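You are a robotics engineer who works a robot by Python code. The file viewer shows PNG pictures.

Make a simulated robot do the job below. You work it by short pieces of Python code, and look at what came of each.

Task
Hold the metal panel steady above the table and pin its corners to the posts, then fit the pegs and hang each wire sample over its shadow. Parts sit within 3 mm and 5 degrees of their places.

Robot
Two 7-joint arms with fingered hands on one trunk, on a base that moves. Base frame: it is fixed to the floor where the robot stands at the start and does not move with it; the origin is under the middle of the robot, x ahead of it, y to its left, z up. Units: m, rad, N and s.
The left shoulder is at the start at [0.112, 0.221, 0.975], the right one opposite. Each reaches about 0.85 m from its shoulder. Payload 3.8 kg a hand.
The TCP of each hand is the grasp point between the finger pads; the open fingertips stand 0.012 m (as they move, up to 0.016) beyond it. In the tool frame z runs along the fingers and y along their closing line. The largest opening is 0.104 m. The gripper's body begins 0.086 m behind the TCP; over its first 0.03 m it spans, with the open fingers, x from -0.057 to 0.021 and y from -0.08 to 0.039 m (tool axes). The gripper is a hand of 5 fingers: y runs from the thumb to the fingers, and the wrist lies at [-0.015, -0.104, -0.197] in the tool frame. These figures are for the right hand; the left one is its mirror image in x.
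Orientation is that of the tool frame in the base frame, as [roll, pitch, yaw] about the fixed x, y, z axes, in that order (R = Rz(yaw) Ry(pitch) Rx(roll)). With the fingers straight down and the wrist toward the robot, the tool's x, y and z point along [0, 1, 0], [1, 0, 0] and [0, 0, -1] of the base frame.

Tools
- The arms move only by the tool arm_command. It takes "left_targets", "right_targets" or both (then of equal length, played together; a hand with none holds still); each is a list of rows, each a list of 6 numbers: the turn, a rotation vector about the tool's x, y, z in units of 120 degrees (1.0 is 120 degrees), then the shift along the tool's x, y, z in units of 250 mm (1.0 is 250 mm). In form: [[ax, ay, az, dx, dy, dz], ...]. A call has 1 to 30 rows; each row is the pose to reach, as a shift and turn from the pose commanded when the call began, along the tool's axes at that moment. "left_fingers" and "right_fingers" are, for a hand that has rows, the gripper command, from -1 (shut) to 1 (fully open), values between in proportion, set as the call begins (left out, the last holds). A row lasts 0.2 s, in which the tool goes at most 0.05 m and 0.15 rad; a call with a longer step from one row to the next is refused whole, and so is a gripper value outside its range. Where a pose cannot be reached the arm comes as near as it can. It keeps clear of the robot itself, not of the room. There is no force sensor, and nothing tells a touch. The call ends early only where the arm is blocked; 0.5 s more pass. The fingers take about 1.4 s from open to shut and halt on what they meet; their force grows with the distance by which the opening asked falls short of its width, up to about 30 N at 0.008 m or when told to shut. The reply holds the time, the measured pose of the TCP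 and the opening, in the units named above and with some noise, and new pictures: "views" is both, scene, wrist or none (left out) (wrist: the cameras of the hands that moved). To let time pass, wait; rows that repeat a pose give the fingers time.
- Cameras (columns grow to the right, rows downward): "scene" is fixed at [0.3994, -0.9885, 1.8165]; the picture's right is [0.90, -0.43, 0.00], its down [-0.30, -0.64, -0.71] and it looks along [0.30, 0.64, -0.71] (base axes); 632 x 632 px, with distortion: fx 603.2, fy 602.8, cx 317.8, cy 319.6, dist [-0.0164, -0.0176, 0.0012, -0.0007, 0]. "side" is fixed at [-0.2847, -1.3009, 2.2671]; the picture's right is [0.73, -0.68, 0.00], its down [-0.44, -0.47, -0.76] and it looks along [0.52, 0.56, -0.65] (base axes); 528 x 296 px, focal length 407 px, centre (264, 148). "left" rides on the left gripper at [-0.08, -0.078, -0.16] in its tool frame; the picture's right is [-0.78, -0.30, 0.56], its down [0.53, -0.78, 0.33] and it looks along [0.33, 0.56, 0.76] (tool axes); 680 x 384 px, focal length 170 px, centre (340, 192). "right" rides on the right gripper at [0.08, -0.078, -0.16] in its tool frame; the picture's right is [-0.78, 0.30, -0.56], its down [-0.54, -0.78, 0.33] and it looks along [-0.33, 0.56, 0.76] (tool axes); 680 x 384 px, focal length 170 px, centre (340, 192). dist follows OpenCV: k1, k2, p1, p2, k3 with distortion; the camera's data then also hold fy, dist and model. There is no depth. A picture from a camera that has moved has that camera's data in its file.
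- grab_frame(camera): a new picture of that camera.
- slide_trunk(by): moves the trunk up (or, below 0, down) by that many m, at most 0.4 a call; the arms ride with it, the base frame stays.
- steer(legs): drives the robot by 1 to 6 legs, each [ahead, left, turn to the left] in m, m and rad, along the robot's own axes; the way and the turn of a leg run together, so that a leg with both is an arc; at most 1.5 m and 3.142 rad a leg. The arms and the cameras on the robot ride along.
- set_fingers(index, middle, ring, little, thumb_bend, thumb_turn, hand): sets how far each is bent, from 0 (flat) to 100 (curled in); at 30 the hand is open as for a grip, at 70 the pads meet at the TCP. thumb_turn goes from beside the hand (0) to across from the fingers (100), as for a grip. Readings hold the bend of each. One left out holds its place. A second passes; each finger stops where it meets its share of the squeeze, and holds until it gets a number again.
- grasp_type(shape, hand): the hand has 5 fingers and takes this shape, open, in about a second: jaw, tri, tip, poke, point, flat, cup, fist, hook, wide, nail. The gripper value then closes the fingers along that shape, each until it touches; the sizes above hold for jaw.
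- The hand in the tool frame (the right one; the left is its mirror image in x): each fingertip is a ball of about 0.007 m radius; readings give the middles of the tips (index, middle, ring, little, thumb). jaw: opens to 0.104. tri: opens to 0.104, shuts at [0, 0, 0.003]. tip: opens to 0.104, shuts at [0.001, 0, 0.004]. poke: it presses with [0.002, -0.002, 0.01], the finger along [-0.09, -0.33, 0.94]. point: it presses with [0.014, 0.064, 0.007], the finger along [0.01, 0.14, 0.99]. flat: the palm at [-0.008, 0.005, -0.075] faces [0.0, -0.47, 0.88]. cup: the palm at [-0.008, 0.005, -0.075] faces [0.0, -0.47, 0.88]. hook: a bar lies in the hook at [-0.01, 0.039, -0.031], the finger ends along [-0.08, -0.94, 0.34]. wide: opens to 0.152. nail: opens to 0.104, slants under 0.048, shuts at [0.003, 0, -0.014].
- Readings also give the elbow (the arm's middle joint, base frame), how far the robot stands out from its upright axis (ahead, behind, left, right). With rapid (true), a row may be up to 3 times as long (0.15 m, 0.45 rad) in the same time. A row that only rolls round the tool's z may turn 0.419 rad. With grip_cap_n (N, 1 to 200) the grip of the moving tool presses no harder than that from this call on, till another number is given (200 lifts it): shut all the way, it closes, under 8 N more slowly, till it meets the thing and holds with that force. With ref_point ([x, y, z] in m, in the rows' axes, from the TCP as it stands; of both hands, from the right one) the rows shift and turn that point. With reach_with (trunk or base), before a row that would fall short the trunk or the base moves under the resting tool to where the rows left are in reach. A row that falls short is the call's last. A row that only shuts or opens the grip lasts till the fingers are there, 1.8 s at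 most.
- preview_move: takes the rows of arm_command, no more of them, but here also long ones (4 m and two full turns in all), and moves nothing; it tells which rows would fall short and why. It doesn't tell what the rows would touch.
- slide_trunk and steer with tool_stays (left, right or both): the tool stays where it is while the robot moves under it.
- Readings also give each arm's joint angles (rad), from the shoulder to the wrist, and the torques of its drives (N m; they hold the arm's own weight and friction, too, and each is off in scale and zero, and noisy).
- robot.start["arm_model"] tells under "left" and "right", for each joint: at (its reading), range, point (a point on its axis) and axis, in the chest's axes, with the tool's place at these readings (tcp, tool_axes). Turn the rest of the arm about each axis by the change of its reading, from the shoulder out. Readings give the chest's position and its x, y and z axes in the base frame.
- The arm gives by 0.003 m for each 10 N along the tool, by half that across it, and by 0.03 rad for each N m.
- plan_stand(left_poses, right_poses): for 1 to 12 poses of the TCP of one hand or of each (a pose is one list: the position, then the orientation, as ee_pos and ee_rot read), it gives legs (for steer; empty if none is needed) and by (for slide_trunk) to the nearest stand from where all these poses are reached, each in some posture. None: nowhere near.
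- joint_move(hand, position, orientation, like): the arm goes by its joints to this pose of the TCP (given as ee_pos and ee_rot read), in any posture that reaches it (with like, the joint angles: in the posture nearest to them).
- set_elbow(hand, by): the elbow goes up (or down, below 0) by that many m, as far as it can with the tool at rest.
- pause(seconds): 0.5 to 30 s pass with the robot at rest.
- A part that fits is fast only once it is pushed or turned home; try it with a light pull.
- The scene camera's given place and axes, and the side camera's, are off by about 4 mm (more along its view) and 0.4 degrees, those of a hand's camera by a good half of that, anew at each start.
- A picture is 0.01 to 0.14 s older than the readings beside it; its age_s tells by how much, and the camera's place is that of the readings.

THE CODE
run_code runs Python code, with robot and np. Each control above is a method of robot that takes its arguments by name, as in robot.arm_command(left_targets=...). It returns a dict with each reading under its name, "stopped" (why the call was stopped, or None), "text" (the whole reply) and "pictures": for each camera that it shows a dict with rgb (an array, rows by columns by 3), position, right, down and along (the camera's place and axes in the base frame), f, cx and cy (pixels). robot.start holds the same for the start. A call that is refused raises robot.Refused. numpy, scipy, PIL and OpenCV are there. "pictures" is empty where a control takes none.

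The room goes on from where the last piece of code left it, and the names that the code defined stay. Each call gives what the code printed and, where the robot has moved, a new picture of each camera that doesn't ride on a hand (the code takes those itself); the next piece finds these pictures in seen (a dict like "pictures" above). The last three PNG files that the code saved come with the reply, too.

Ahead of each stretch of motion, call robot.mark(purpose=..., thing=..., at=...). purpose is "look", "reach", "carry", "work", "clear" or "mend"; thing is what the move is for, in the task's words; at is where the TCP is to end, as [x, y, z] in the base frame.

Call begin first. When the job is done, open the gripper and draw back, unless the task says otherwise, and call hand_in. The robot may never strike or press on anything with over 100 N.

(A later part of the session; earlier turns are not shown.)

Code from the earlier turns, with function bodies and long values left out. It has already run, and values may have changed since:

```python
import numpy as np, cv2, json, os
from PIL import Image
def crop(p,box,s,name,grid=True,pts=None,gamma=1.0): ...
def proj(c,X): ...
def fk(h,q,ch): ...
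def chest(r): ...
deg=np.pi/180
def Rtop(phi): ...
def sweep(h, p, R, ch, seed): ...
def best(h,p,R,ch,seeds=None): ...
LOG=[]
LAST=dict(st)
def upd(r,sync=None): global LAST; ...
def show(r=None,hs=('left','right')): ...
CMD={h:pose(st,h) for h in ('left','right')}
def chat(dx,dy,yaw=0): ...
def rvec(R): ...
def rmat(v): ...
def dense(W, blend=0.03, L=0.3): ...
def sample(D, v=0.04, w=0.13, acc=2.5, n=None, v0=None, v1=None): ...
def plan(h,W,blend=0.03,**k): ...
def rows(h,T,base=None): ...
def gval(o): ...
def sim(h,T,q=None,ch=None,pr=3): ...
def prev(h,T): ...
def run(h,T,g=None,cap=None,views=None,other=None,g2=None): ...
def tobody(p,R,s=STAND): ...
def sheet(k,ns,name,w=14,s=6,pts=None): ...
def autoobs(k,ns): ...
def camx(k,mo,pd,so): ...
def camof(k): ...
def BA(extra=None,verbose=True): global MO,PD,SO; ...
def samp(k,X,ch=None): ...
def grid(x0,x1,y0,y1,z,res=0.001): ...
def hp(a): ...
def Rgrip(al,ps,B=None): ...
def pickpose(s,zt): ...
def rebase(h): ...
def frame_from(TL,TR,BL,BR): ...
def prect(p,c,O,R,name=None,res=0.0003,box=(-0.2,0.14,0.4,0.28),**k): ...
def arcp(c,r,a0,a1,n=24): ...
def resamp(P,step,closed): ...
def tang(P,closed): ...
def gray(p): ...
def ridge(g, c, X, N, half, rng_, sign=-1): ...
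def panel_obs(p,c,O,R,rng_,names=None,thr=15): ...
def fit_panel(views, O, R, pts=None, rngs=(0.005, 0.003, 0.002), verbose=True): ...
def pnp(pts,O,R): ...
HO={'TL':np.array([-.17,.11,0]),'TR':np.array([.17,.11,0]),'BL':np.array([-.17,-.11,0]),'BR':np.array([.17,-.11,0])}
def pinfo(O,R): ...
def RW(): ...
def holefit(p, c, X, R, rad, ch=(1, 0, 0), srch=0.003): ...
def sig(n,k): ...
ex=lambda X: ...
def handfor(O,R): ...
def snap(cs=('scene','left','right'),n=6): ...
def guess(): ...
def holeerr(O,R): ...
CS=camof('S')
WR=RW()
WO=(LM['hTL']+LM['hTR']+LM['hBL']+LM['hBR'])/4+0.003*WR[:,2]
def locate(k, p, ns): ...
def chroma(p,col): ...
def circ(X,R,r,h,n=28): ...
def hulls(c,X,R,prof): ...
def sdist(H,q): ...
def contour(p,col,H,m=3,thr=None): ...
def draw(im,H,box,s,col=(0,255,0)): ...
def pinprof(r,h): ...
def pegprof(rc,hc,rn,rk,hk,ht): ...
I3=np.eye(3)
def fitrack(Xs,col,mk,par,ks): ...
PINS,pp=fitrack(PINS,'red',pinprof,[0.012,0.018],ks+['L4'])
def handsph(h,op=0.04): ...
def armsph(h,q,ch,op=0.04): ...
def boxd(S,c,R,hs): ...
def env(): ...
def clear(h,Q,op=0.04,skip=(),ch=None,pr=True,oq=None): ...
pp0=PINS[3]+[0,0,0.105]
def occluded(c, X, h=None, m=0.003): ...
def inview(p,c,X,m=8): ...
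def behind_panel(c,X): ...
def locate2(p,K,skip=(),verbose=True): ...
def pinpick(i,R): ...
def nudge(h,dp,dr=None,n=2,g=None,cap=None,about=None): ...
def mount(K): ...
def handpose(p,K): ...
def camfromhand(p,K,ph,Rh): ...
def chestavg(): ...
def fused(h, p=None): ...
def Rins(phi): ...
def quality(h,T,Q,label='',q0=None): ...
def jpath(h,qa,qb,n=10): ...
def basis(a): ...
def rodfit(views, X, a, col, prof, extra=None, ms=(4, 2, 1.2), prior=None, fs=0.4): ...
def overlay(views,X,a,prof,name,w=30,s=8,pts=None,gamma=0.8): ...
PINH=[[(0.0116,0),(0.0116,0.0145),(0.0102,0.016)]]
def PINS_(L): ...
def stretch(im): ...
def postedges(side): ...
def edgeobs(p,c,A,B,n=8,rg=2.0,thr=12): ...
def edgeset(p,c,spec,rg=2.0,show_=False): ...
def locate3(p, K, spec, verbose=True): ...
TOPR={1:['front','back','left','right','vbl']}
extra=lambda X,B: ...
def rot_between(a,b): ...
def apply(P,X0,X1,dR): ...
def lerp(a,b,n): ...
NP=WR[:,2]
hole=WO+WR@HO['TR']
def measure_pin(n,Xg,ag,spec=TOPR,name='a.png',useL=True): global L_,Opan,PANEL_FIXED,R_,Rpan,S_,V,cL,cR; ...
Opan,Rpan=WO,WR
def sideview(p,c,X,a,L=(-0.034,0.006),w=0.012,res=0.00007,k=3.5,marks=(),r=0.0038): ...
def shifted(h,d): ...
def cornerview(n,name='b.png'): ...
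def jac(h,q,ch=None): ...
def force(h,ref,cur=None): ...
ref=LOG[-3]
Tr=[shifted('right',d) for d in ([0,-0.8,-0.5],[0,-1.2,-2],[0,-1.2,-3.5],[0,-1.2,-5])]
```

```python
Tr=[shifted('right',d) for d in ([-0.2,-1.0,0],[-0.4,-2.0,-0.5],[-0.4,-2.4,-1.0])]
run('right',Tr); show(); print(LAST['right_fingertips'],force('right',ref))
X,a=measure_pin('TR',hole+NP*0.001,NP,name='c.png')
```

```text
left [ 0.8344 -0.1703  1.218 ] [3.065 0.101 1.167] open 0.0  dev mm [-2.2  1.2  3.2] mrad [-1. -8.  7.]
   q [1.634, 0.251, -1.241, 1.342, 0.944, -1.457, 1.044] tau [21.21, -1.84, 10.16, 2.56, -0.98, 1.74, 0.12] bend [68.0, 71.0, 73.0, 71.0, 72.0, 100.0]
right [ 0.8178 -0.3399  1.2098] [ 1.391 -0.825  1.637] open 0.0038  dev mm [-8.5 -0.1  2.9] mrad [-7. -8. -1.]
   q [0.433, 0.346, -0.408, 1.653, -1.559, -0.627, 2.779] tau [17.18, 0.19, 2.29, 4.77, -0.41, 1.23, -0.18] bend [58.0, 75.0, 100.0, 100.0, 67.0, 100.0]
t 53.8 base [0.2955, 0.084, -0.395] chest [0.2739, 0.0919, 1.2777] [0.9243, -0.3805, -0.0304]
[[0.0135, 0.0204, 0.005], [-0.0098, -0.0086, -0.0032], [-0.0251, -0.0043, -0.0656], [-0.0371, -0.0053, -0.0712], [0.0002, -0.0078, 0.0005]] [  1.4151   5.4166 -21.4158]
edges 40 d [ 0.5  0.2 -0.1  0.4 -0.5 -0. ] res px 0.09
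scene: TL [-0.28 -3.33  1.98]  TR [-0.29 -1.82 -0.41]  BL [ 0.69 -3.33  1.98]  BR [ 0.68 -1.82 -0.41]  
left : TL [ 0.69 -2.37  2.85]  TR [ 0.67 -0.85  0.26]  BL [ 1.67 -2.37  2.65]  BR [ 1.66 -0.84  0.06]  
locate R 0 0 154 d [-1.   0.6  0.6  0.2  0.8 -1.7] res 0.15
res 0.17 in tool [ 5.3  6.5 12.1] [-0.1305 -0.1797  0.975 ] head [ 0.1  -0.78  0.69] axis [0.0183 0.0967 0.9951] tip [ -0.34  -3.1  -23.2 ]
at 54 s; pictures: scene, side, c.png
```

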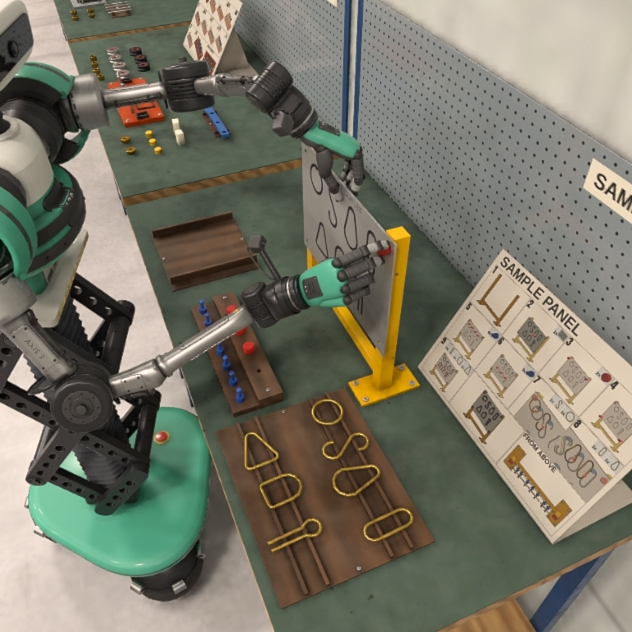

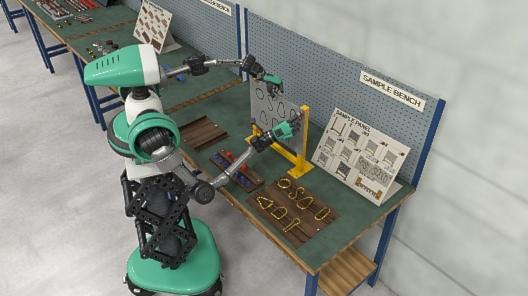

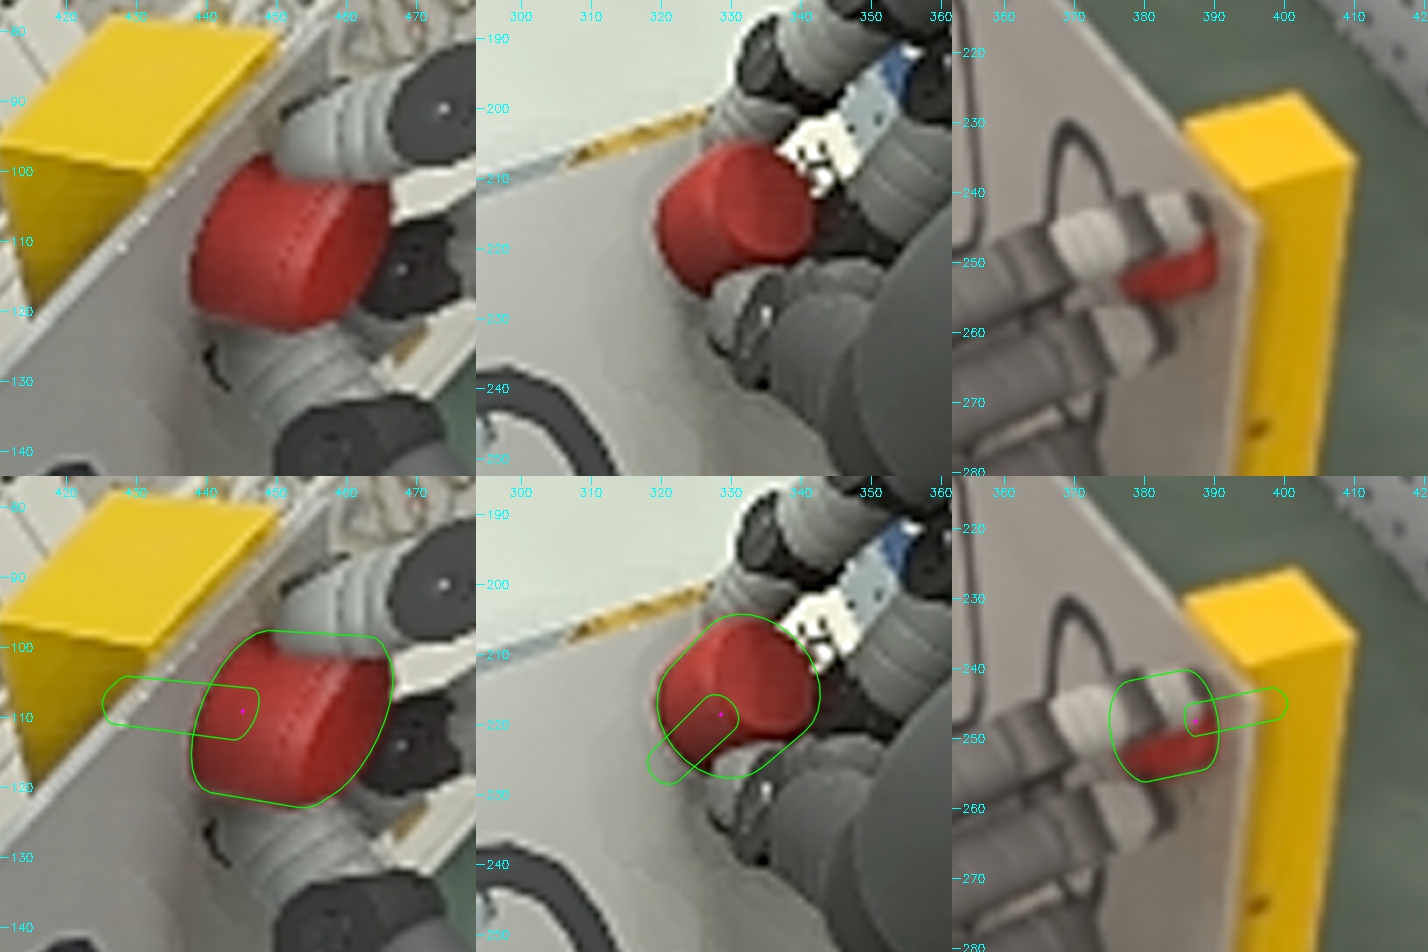

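```python
Tr=[shifted('right',d) for d in ([0,0.3,4],[0,0.8,8],[0,1.0,10.5],[0,1.0,11.5])]
run('right',Tr); show(); print(LAST['right_fingertips'],force('right',ref))
X,a=measure_pin('TR',hole+NP*0.001,NP,name='c.png')
```

```text
left [ 0.8365 -0.1711  1.2154] [3.07  0.102 1.166] open 0.0  dev mm [-0.1  0.4  0.6] mrad [-0. -4.  5.]
   q [1.635, 0.253, -1.239, 1.347, 0.946, -1.459, 1.045] tau [21.04, -0.68, 10.04, 1.16, -1.75, 2.05, 0.17] bend [69.0, 71.0, 73.0, 71.0, 71.0, 100.0]
right [ 0.8167 -0.3382  1.2093] [ 1.403 -0.83   1.628] open 0.0  dev mm [1.9 1.1 1.4] mrad [-2.  0. -1.]
   q [0.412, 0.346, -0.396, 1.684, -1.531, -0.621, 2.742] tau [13.62, 1.54, 3.18, 7.1, -0.87, -0.22, 0.04] bend [57.0, 75.0, 100.0, 100.0, 69.0, 100.0]
t 55.3 base [0.2955, 0.0839, -0.395] chest [0.2767, 0.0906, 1.2774] [0.9243, -0.3803, -0.0334]
[[0.0164, 0.021, 0.0047], [-0.0098, -0.008, -0.002], [-0.0251, -0.0043, -0.0656], [-0.0371, -0.0053, -0.0712], [0.0003, -0.0057, 0.0013]] [-1.4771  2.2818  0.1749]
edges 39 d [ 0.4  0.1 -0.1  0.3 -0.4 -0.2] res px 0.08
scene: TL [ 0.29 -5.68  0.08]  TR [ 0.26 -1.21  0.01]  BL [ 3.18 -5.66  0.02]  BR [ 3.15 -1.19 -0.05]  
left : TL [ 0.45 -5.31  0.21]  TR [ 0.42 -0.72  0.26]  BL [ 3.42 -5.29  0.15]  BR [ 3.39 -0.7   0.2 ]  
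locate R 0 0 156 d [-0.2  0.5  0.6  1.2 -0.4 -0.2] res 0.19
res 0.15 in tool [ 7.1  7.3 13.7] [-0.1192 -0.1243  0.9851] head [ 0.02 -0.24  0.96] axis [-0.0181  0.0609  0.998 ] tip [  0.45  -1.7  -22.99]
at 55 s; pictures: scene, side, c.png
```

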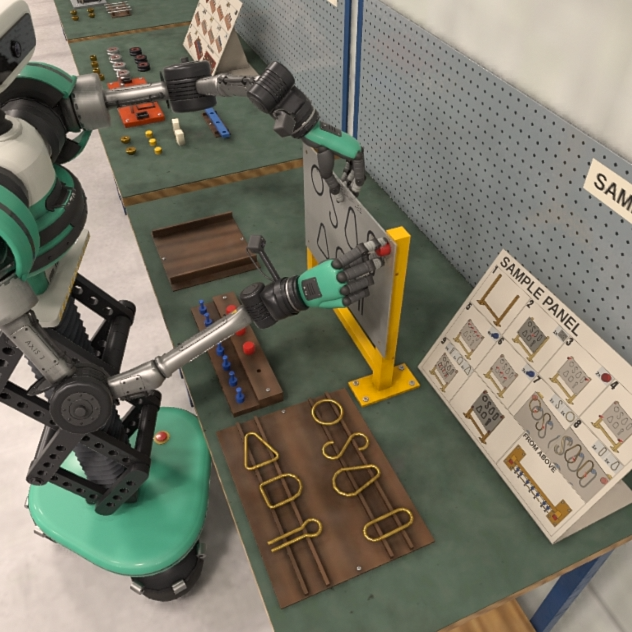

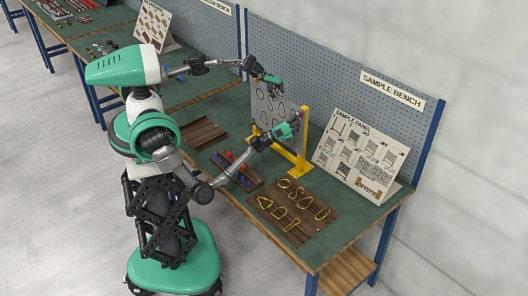

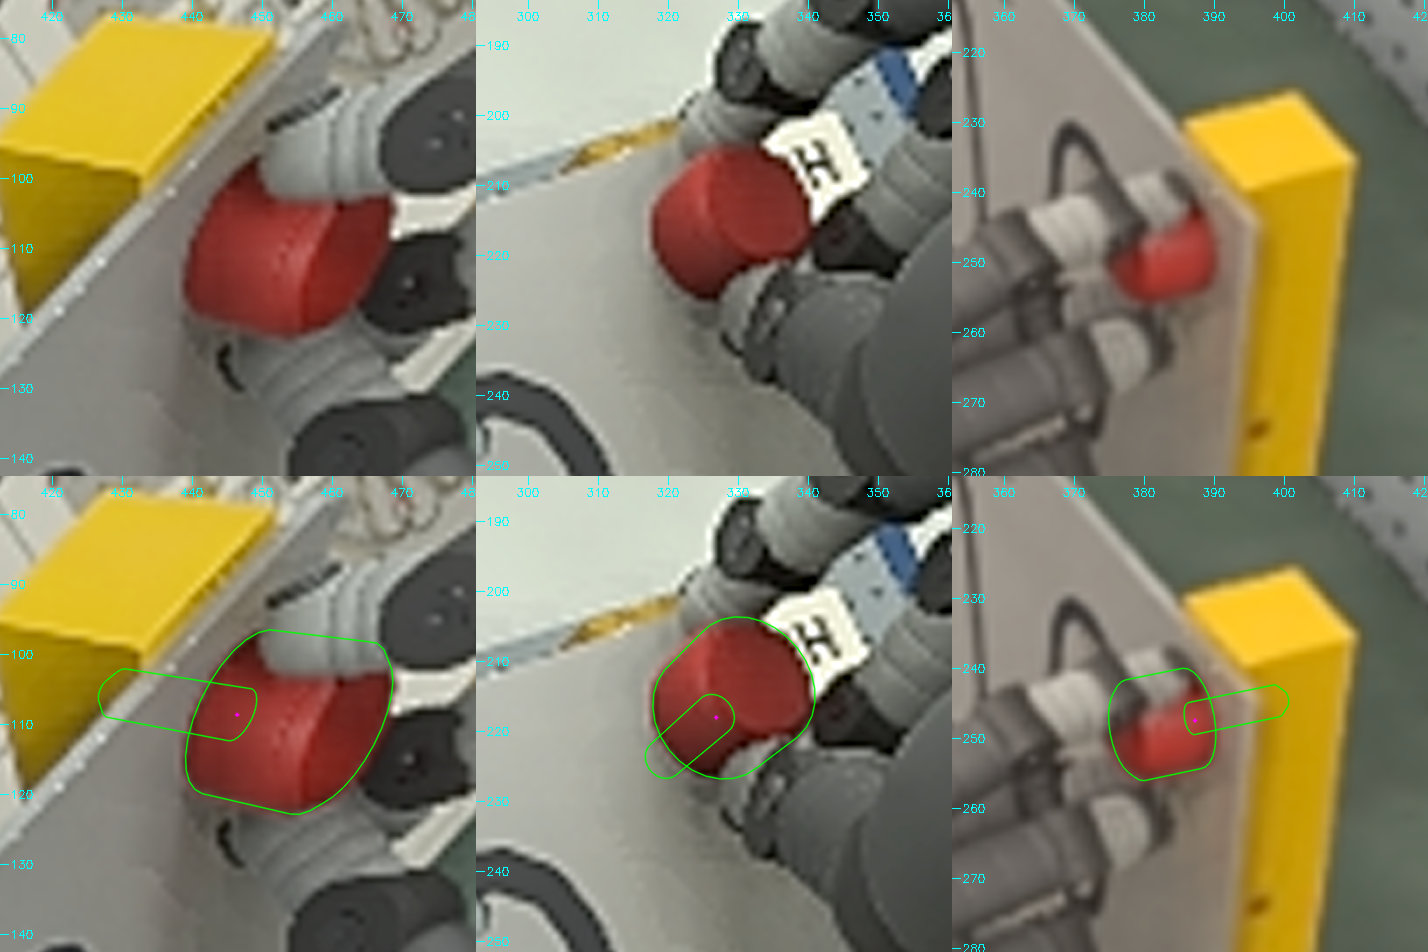

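```python
run('right',[shifted('right',d) for d in ([0,0,1.5],[0,0,3])]); show(hs=['right']); print(LAST['right_fingertips'],force('right',ref))
X,a=measure_pin('TR',hole+NP*0.001,NP,name='c.png')
```

```text
right [ 0.8152 -0.3386  1.2088] [ 1.406 -0.832  1.625] open 0.0  dev mm [3.4 0.6 0.9] mrad [-0.  2. -2.]
   q [0.405, 0.349, -0.393, 1.695, -1.524, -0.62, 2.733] tau [13.31, 1.74, 3.77, 7.47, -0.98, -0.45, -0.02] bend [56.0, 75.0, 100.0, 100.0, 70.0, 100.0]
t 56.2 base [0.2956, 0.084, -0.395] chest [0.2772, 0.0909, 1.2774] [0.9243, -0.3801, -0.0337]
[[0.0152, 0.0209, 0.006], [-0.0102, -0.008, -0.0024], [-0.0251, -0.0043, -0.0656], [-0.0371, -0.0053, -0.0712], [0.0007, -0.007, 0.0017]] [-1.2025  2.2671  2.5235]
edges 39 d [ 0.3 -0.5 -0.1  0.2 -0.4 -0.3] res px 0.12
scene: TL [-0.04 -6.57 -0.14]  TR [-0.08 -1.12 -0.24]  BL [ 3.49 -6.54 -0.14]  BR [ 3.44 -1.09 -0.24]  
left : TL [ 0.62 -5.84  0.27]  TR [ 0.57 -0.48  0.22]  BL [ 4.08 -5.81  0.09]  BR [ 4.04 -0.46  0.04]  
locate R 0 0 157 d [-0.4  0.5  0.6  1.4 -0.1 -0.8] res 0.17
res 0.17 in tool [ 5.6  7.4 15. ] [-0.0908 -0.1772  0.98  ] head [-0.27 -0.55  1.2 ] axis [0.0423 0.0778 0.9961] tip [ -1.28  -2.41 -22.71]
at 56 s; pictures: scene, side, c.png
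```

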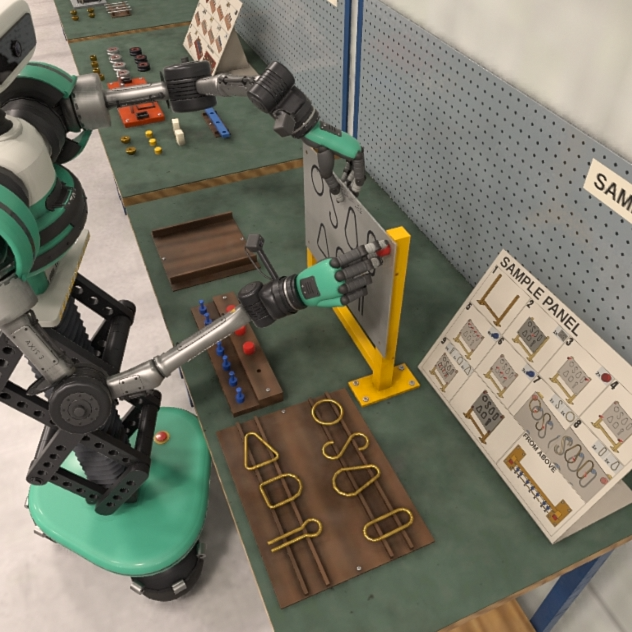

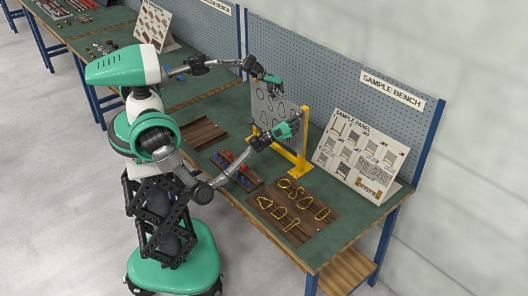

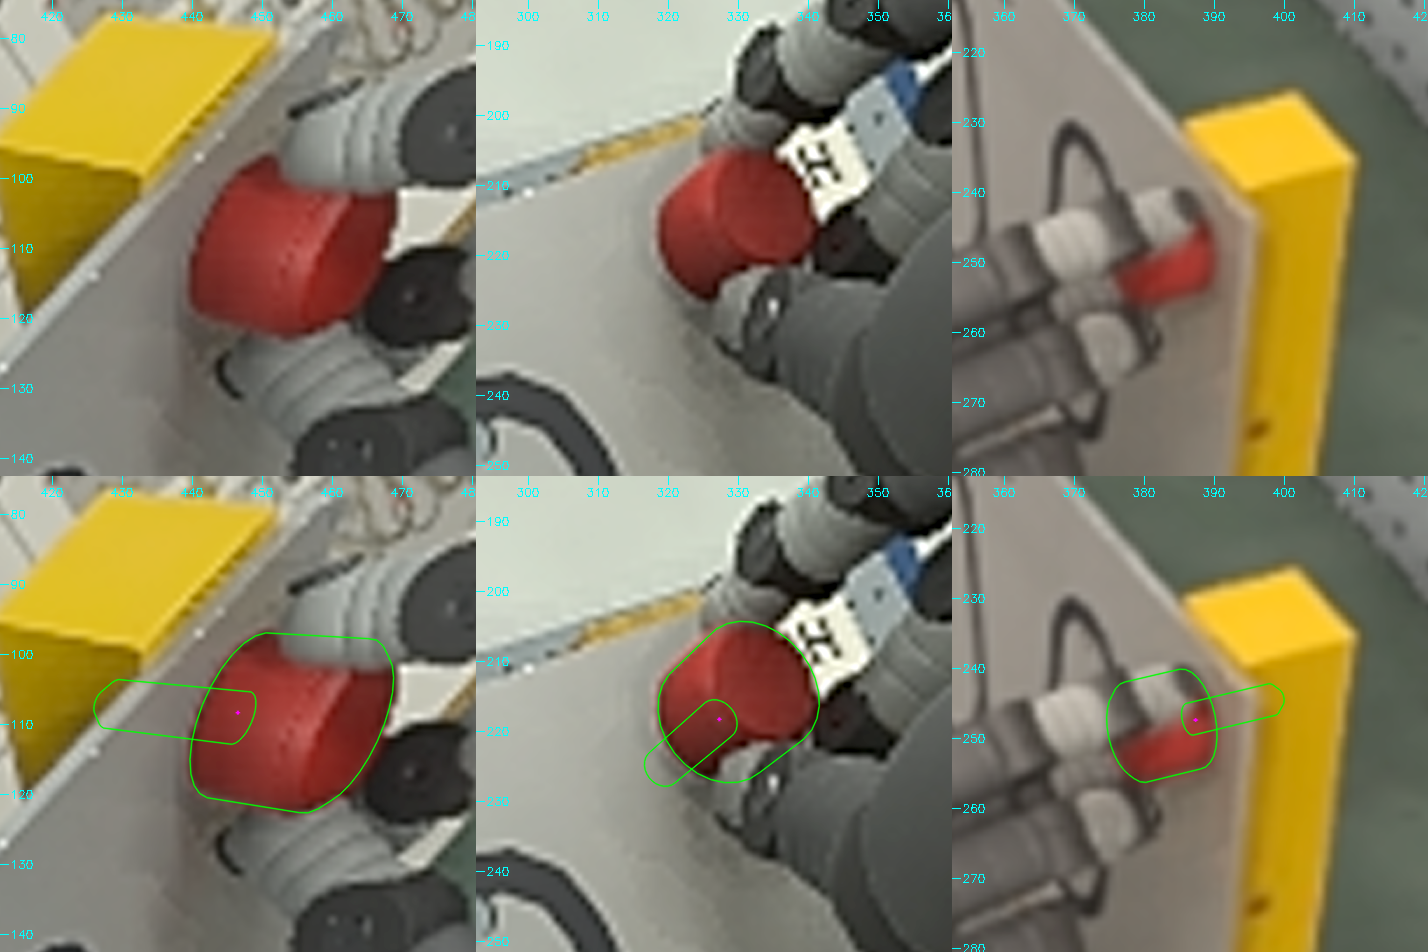

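```python
PININ=['TR']
def topick(Xpre,R,back=0.035,first=(0,2,8),via=None):
    p,R0=CMD['right']; T0=[(p+NP*d/1e3,R0) for d in first]
    W=[T0[-1],(T0[-1][0]+NP*back,R0)]+(via or [])+[(Xpre+[0,0,0.045],R),(Xpre,R)]
    return T0+sample(dense(W,0.025),v=0.045,w=0.14,v0=(0.015,0.0),v1=(0.012,0.005))
for a in (70,85,100):
    Rp=Rtop(a*deg); pg=pinpick(1,Rp); T=topick(pg+[0,0,0.008],Rp); Q=sim('right',T,pr=0); quality('right',T,Q,'pick%d'%a); clear('right',Q[4:],0.04,skip=['pin1'])
    hole=WO+WR@HO['TL']
    for b in (60,80,100,120):
        Ri=Rins(b*deg); pre=hole+NP*0.045
        T2=sample(dense([(pg,Rp),(pg+[0,0,0.045],Rp),(pre+NP*0.03-[0,0,0.03],Ri),(pre,Ri)],[0.015,0.02]),v0=(0.012,0.02)); Q2=sim('right',T2,q=Q[-1],pr=0); quality('right',T2,Q2,'   ins%d'%b,Q[-1]); print('      ',end=''); clear('right',Q2[5:],0.02)
```

```text
pick70 n 22 end [ 0.42  0.5  -0.99  2.13  0.04 -1.57  1.07] margin 0.14 maxdq 0.26 travel 7.7 min|j6| 0.57 err 0.0000 elbow [ 0.29 -0.28  1.03]
clear mm: rack 10@17, peg2 14@17, NTR 17@0, pin2 23@17, rack2 25@17, panel 28@0
   ins60 n 19 end [ 0.68  0.1  -1.19  1.76 -1.4  -1.22  2.05] margin 0.21 maxdq 0.14 travel 5.1 min|j6| 1.22 err 0.0000 elbow [ 0.4  -0.2   1.05]
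      clear mm: belly 24@3, panel 33@13, otherarm 34@13, postL 36@13, pin1 64@0, pin0 68@0
   ins80 n 19 end [ 0.75  0.23 -1.25  1.81 -1.41 -1.08  1.87] margin 0.21 maxdq 0.13 travel 4.9 min|j6| 1.08 err 0.0000 elbow [ 0.4  -0.24  1.06]
      clear mm: belly 23@3, panel 33@13, postL 36@13, otherarm 59@13, pin1 63@0, pin0 68@0
   ins100 n 19 end [ 0.83  0.36 -1.28  1.87 -1.38 -0.91  1.67] margin 0.22 maxdq 0.14 travel 4.8 min|j6| 0.91 err 0.0000 elbow [ 0.39 -0.28  1.08]
      clear mm: belly 23@3, panel 33@13, postL 36@13, otherarm 59@13, pin1 64@0, pin0 69@0
   ins120 n 20 end [ 0.92  0.47 -1.31  1.93 -1.29 -0.72  1.42] margin 0.22 maxdq 0.14 travel 4.8 min|j6| 0.72 err 0.0000 elbow [ 0.39 -0.31  1.11]
      clear mm: belly 23@3, panel 33@14, postL 36@14, otherarm 58@14, pin1 62@0, pin0 67@0
pick85 n 22 end [ 0.57  0.66 -1.1   2.15  0.25 -1.37  0.97] margin 0.15 maxdq 0.22 travel 8.3 min|j6| 0.54 err 0.0000 elbow [ 0.3  -0.33  1.07]
clear mm: rack 10@17, peg2 13@17, NTR 18@0, pin2 23@17, rack2 25@17, peg3 26@17
   ins60 n 19 end [ 0.65  0.09 -1.17  1.76 -1.42 -1.2   2.05] margin 0.18 maxdq 0.16 travel 5.5 min|j6| 1.17 err 0.0000 elbow [ 0.4  -0.19  1.04]
      clear mm: belly 30@4, panel 33@13, otherarm 34@13, postL 36@13, pin1 64@0, pin0 70@0
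   ins80 n 19 end [ 0.71  0.22 -1.21  1.81 -1.43 -1.05  1.87] margin 0.18 maxdq 0.16 travel 5.1 min|j6| 1.05 err 0.0000 elbow [ 0.39 -0.24  1.06]
      clear mm: belly 31@3, panel 33@13, postL 36@13, otherarm 59@13, pin1 63@0, pin0 69@0
   ins100 n 19 end [ 0.79  0.35 -1.24  1.87 -1.41 -0.88  1.66] margin 0.18 maxdq 0.16 travel 4.8 min|j6| 0.88 err 0.0000 elbow [ 0.39 -0.27  1.08]
      clear mm: belly 32@3, panel 33@13, postL 36@13, otherarm 59@13, pin1 63@0, pin0 70@0
   ins120 n 20 end [ 0.87  0.45 -1.26  1.93 -1.31 -0.68  1.4 ] margin 0.18 maxdq 0.17 travel 4.6 min|j6| 0.68 err 0.0000 elbow [ 0.39 -0.3   1.1 ]
      clear mm: panel 33@14, belly 33@3, postL 36@14, otherarm 58@14, pin1 60@0, pin0 68@0
pick100 n 23 end [ 0.76  0.78 -1.25  2.15  0.46 -1.14  0.82] margin 0.18 maxdq 0.18 travel 8.9 min|j6| 0.50 err 0.0000 elbow [ 0.3  -0.36  1.11]
clear mm: rack 10@18, peg2 16@18, NTR 17@0, peg3 20@18, rack2 25@18, pin2 25@18
   ins60 n 20 end [ 0.62  0.08 -1.15  1.76 -1.44 -1.17  2.04] margin 0.17 maxdq 0.17 travel 6.1 min|j6| 1.08 err 0.0000 elbow [ 0.39 -0.19  1.04]
      clear mm: panel 33@14, otherarm 34@14, postL 36@14, belly 43@5, pin1 60@0, pin0 69@0
   ins80 n 19 end [ 0.68  0.21 -1.18  1.81 -1.46 -1.02  1.86] margin 0.17 maxdq 0.18 travel 5.6 min|j6| 0.99 err 0.0000 elbow [ 0.39 -0.23  1.05]
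      clear mm: panel 33@13, postL 36@13, belly 46@4, otherarm 59@13, pin1 63@0, pin0 71@0
   ins100 n 19 end [ 0.75  0.33 -1.2   1.87 -1.43 -0.84  1.65] margin 0.17 maxdq 0.18 travel 5.2 min|j6| 0.84 err 0.0000 elbow [ 0.38 -0.27  1.07]
      clear mm: panel 33@13, postL 36@13, belly 48@3, otherarm 59@13, pin1 63@0, pin0 71@0
   ins120 n 19 end [ 0.83  0.44 -1.21  1.93 -1.33 -0.64  1.39] margin 0.17 maxdq 0.20 travel 4.8 min|j6| 0.64 err 0.0000 elbow [ 0.38 -0.3   1.09]
      clear mm: panel 33@13, postL 36@13, belly 45@4, otherarm 58@13, pin1 63@0, pin0 72@0
at 56 s; pictures: none, as the robot has not moved
```

```python
dR=rmat(-np.array([3.9987,1.8874,3.2627])/1e3); pA=pp0+np.array([-0.8698,-0.6962,-1.6628])/1e3
CMD['right']=(pp0+dR@(CMD['right'][0]-pA),dR@CMD['right'][1])
Rp=Rtop(95*deg); pg=pinpick(1,Rp)
p,R0_=CMD['right']
robot.mark(purpose='clear',thing='pin',at=[float(x) for x in p+NP*0.04])
T=topick(pg+[0,0,0.006],Rp); Q=sim('right',T,pr=0); quality('right',T,Q)
run('right',T[:6],g=gval(0.04))
robot.mark(purpose='reach',thing='pin',at=[float(x) for x in pg])
T=plan('right',[(pg+[0,0,0.05],Rp),(pg+[0,0,0.006],Rp)],blend=0.025,v=0.045,w=0.14,v1=(0.012,0.005)); Q=sim('right',T,pr=0); quality('right',T,Q); m=clear('right',Q,0.04,skip=['pin1'])
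if m>0.005: run('right',T)
show(); print(LAST['right_fingertips'])
S_,L_,R_=snap(); cR=locate2(R_,'R',skip=[('red',1)]); ph,Rh=handpose(R_,'R'); print('pin in tool',(PINS[1]-ph)@Rh*1e3,rvec(Rh@Rp.T)*1e3)
cL=locate3(L_,'L',TOPR); Opan,Rpan=fit_panel([(L_,cL)],Opan,Rpan,rngs=(0.005,0.003,0.002)); holeerr(Opan,Rpan); pl,Rl=handpose(L_,'L'); print('left TCP in panel',(pl-Opan)@Rpan)
V=[(L_,cL,1),(S_,CS,0.8)]; hole=WO+WR@HO['TR']; X,a,res=rodfit(V,hole+NP*0.001,NP,'red',PINH); print(res,'head',((X-WO)@WR-HO['TR'])*1e3,a@WR); overlay(V+[(R_,cR,1)],X,a,PINH,'a.png',w=22,s=10)
```

```text
n 23 end [ 0.68  0.75 -1.2   2.15  0.39 -1.21  0.87] margin 0.16 maxdq 0.19 travel 8.6 min|j6| 0.52 err 0.0000 elbow [ 0.3  -0.35  1.1 ]
 n 18 end [ 0.69  0.75 -1.2   2.14  0.39 -1.21  0.87] margin 0.17 maxdq 0.19 travel 7.8 min|j6| 0.52 err 0.0000 elbow [ 0.3  -0.35  1.1 ]
clear mm: rack 8@17, peg2 13@17, peg3 21@17, pin2 22@17, rack2 23@17, pin0 32@17
left [ 0.8365 -0.171   1.2154] [3.069 0.101 1.166] open 0.0  dev mm [-0.1  0.5  0.6] mrad [ 0. -5.  5.]
   q [1.635, 0.251, -1.241, 1.344, 0.946, -1.457, 1.044] tau [21.45, 0.48, 10.09, 1.35, -1.77, 1.71, 0.13] bend [68.0, 71.0, 73.0, 71.0, 72.0, 100.0]
right [ 0.6366 -0.0969  0.908 ] [-3.139  0.002  1.618] open 0.041  dev mm [-0.6  0.8  0. ] mrad [-2.  2. -2.]
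   q [0.684, 0.747, -1.199, 2.147, 0.387, -1.213, 0.873] tau [10.72, 1.0, 5.99, 3.78, -0.49, 0.34, -0.07] bend [54.0, 55.0, 95.0, 96.0, 53.0, 100.0]
t 63.0 base [0.2955, 0.084, -0.395] chest [0.2758, 0.0919, 1.2782] [0.9243, -0.3803, -0.0328]
[[0.0087, 0.0271, 0.0032], [-0.0085, 0.0269, 0.0044], [-0.025, -0.0072, -0.0556], [-0.036, -0.008, -0.0618], [0.0005, -0.0281, 0.0025]]
locate R 3 5 0 d [ 0.8  0.2  0.4 -1.1  1.9 -1.3] res 0.3
pin in tool [ 0.3957  2.3267 19.2007] [-2.906  -0.7081 -2.1714]
edges 40 d [ 0.1  0.6 -0.2  0.2 -0.2 -0.4] res px 0.08
panel fit n [627] median res px 0.04
TL [ 0.63 -6.19  0.42]  TR [ 0.59 -0.52  0.27]  BL [ 4.3  -6.16  0.38]  BR [ 4.25 -0.49  0.23]  
left TCP in panel [-0.001   0.1078  0.0015]
0.09581292673182384 head [ 0.056  -0.271   1.5278] [0.0055 0.051  0.9987]
at 63 s; pictures: scene, side, a.png
```

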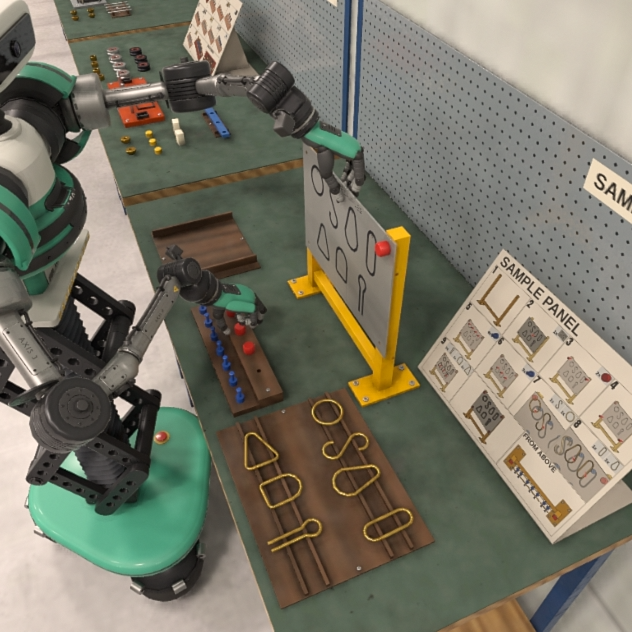

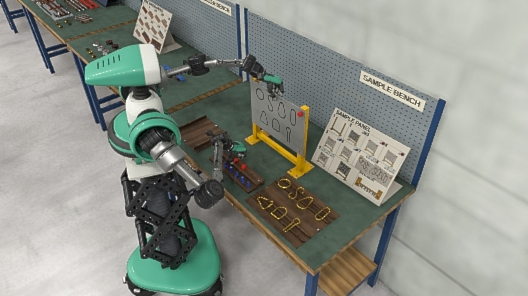

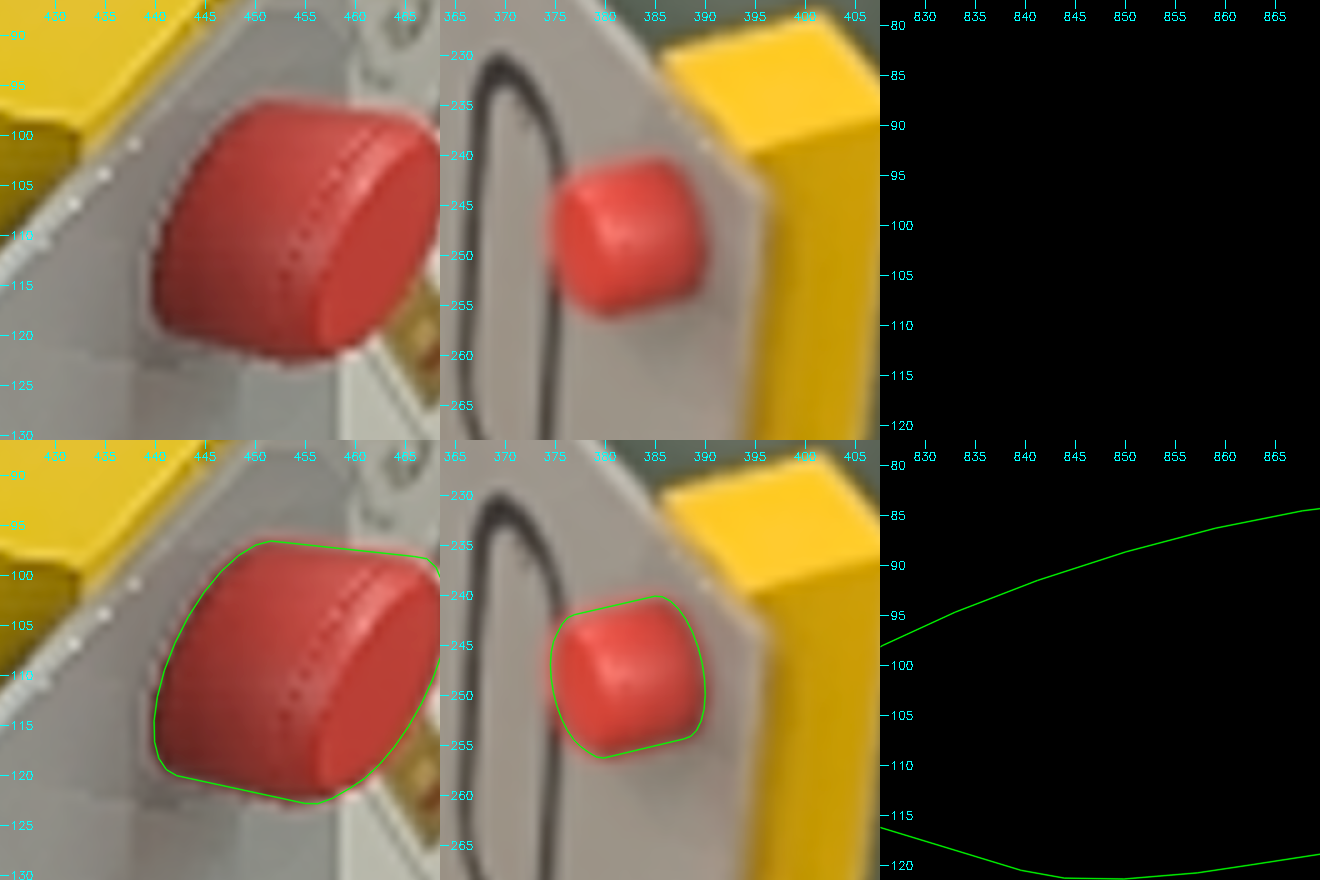

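```python
def goto_tool(h,err,Rh,n=2):  # move by err given in tool axes
    return run(h,lerp(CMD[h],(CMD[h][0]+Rh@np.array(err),CMD[h][1]),n))
goto_tool('right',(PINS[1]-ph)@Rh-[0,0.0013,0.0138],Rh)
R_=snap(['right'])[0]; cR=locate2(R_,'R',skip=[('red',1)]); ph,Rh=handpose(R_,'R'); pt=(PINS[1]-ph)@Rh*1e3; print('pin in tool',pt)
if 12.3<pt[2]<15.5 and abs(pt[0])<1.5:
    run('right',[CMD['right']],g=gval(0.014)); show(hs=['right']); print(LAST['right_fingertips'])
    R_=snap(['right'])[0]; cR=locate2(R_,'R',skip=[('red',1)]); ph,Rh=handpose(R_,'R'); print('pin in tool',(PINS[1]-ph)@Rh*1e3)
box=(290,180,380,270); im=crop(R_,box,10,None,gamma=0.8,pts=proj(cR,ph+np.array(LAST['right_fingertips'])@Rh.T)); draw(im,hulls(cR,PINS[1],I3,PINH),box,10); Image.fromarray(im).save('a.png')
```

```text
locate R 3 5 0 d [-0.2  0.1  0.6 -0.6  0.7 -0.8] res 0.26
pin in tool [-0.162   0.3376 14.5029]
right [ 0.6385 -0.097   0.9037] [-3.141  0.002  1.618] open 0.0151  dev mm [0.3 0.3 1.1] mrad [-2.  0. -2.]
   q [0.679, 0.74, -1.203, 2.133, 0.379, -1.204, 0.873] tau [10.41, 1.41, 5.8, 4.04, -0.45, 0.37, -0.07] bend [64.0, 66.0, 98.0, 99.0, 63.0, 100.0]
t 65.1 base [0.2955, 0.084, -0.395] chest [0.2758, 0.0919, 1.2782] [0.9243, -0.3803, -0.0328]
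[[0.0088, 0.0149, 0.0049], [-0.0089, 0.0131, 0.0049], [-0.0251, -0.0072, -0.061], [-0.0354, -0.0068, -0.0654], [0.0005, -0.0166, 0.0018]]
locate R 3 6 0 d [ 0.1 -0.   0.  -0.7  0.8 -0.9] res 0.32
pin in tool [ 0.0481  0.4153 14.5917]
at 65 s; pictures: scene, side, a.png
```

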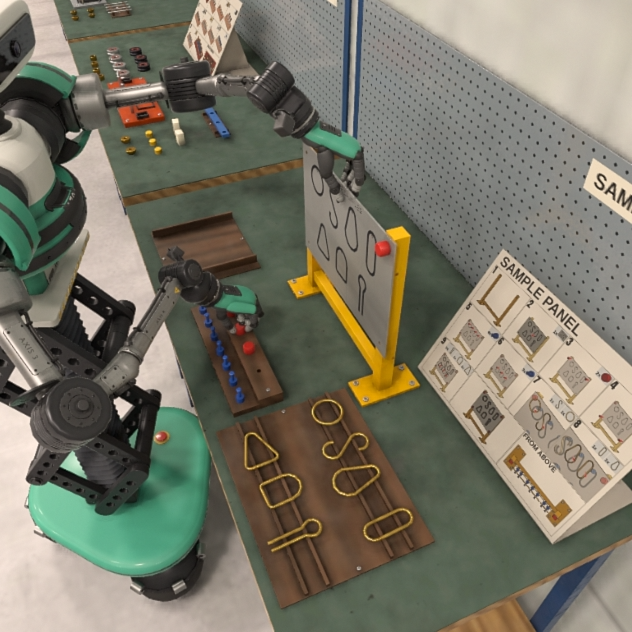

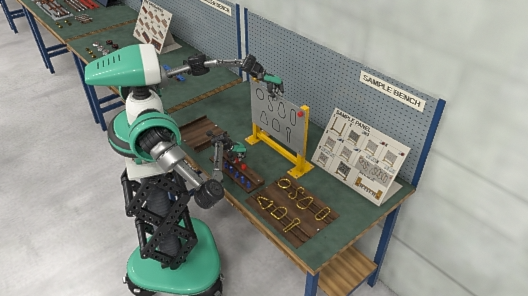

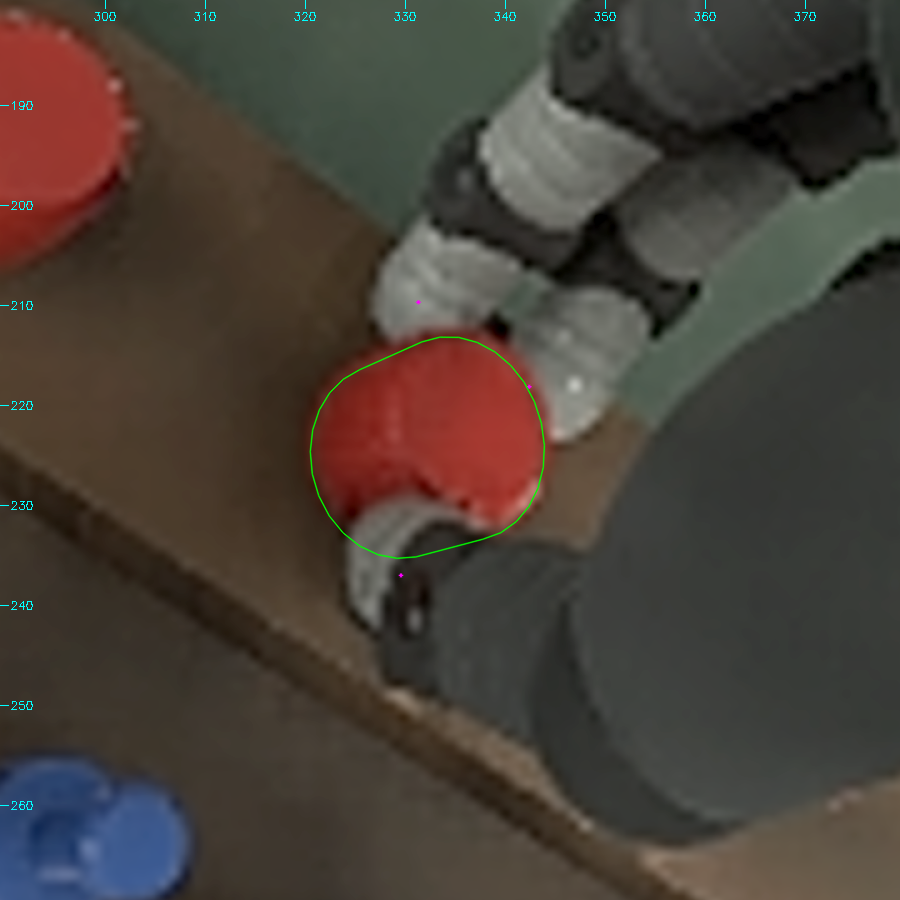

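```python
PINLEFT={0,2}; hole=WO+WR@HO['TL']; Ri=Rins(100*deg); pre=hole+NP*(0.0145+0.024+0.007)-Ri@[0,0.001,0]
p,R=CMD['right']
T=plan('right',[(p+[0,0,0.045],R),(pre+NP*0.03-[0,0,0.03],Ri),(pre,Ri)],blend=[0.015,0.02],v0=(0.012,0.02),v1=(0.01,0.005),w=0.14,v=0.045); Q=sim('right',T,pr=0); quality('right',T,Q); clear('right',Q[4:],0.02)
hTRw=WO+WR@HO['TR']; tl_=apply(CMD['left'],hTRw,hTRw,rmat(NP*-0.0175)); print((tl_[0]-CMD['left'][0])*1e3)
Tl=[CMD['left']]*(len(T)-8)+lerp(CMD['left'],tl_,5)+[tl_]*3
robot.mark(purpose='carry',thing='pin',at=[float(x) for x in hole+NP*0.014])
run('right',T,other=Tl); show(); print(LAST['right_fingertips'])
X,a=measure_pin('TL',hole+NP*0.031,NP,name='c.png',useL=False); cornerview('TL'); crop(R_,(0,0,680,384),2,'a.png',gamma=0.9);
```

```text
n 19 end [ 0.75  0.33 -1.21  1.87 -1.44 -0.84  1.66] margin 0.18 maxdq 0.20 travel 5.0 min|j6| 0.84 err 0.0000 elbow [ 0.38 -0.27  1.07]
clear mm: panel 34@14, postL 37@14, belly 43@4, peg2 60@0, pin0 60@0, otherarm 61@14
[0.0027 0.0667 2.9678]
left [ 0.8359 -0.1711  1.2187] [3.074 0.089 1.158] open 0.0  dev mm [-0.7  0.3  0.9] mrad [-4. -4. -3.]
   q [1.644, 0.243, -1.239, 1.328, 0.955, -1.466, 1.023] tau [21.73, 1.28, 10.06, 0.77, -2.11, 1.4, 0.13] bend [69.0, 71.0, 73.0, 71.0, 72.0, 100.0]
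right [0.7994 0.0007 1.2186] [1.576 0.177 1.53 ] open 0.0168  dev mm [ 0.3  0.2 -0.6] mrad [-2.  5. -1.]
   q [0.77, 0.342, -1.223, 1.874, -1.412, -0.855, 1.655] tau [12.23, -2.13, 5.88, 4.47, -0.69, -0.39, -0.04] bend [64.0, 65.0, 100.0, 100.0, 62.0, 100.0]
t 69.4 base [0.2955, 0.084, -0.395] chest [0.2757, 0.0916, 1.2779] [0.9243, -0.3803, -0.033]
[[0.0087, 0.0145, 0.0039], [-0.0089, 0.0131, 0.0049], [-0.0252, -0.004, -0.0655], [-0.0374, -0.0058, -0.0701], [0.0007, -0.0169, 0.0019]]
edges 40 d [-0.2  0.5  0.2  0.2  0.1  0. ] res px 0.08
scene: TL [-0.46 -1.89 -0.28]  TR [-0.46 -0.98 -0.4 ]  BL [ 0.13 -1.89 -0.32]  BR [ 0.13 -0.98 -0.43]  
left : TL [ 0.66 -1.01  0.37]  TR [ 0.66 -0.03  0.21]  BL [ 1.3  -1.01  0.34]  BR [ 1.3  -0.03  0.18]  
locate R 0 0 210 d [-0.3 -1.   0.7 -1.2  2.2 -1. ] res 0.15
res 0.14 in tool [-1.3  1.4 14.8] [-0.0774 -0.0395  0.9962] head [ 1.46 -2.27 29.67] axis [-0.0814  0.0317  0.9962] tip [ 3.42 -3.03  5.76]
at 69 s; pictures: scene, side, c.png, b.png, a.png
```

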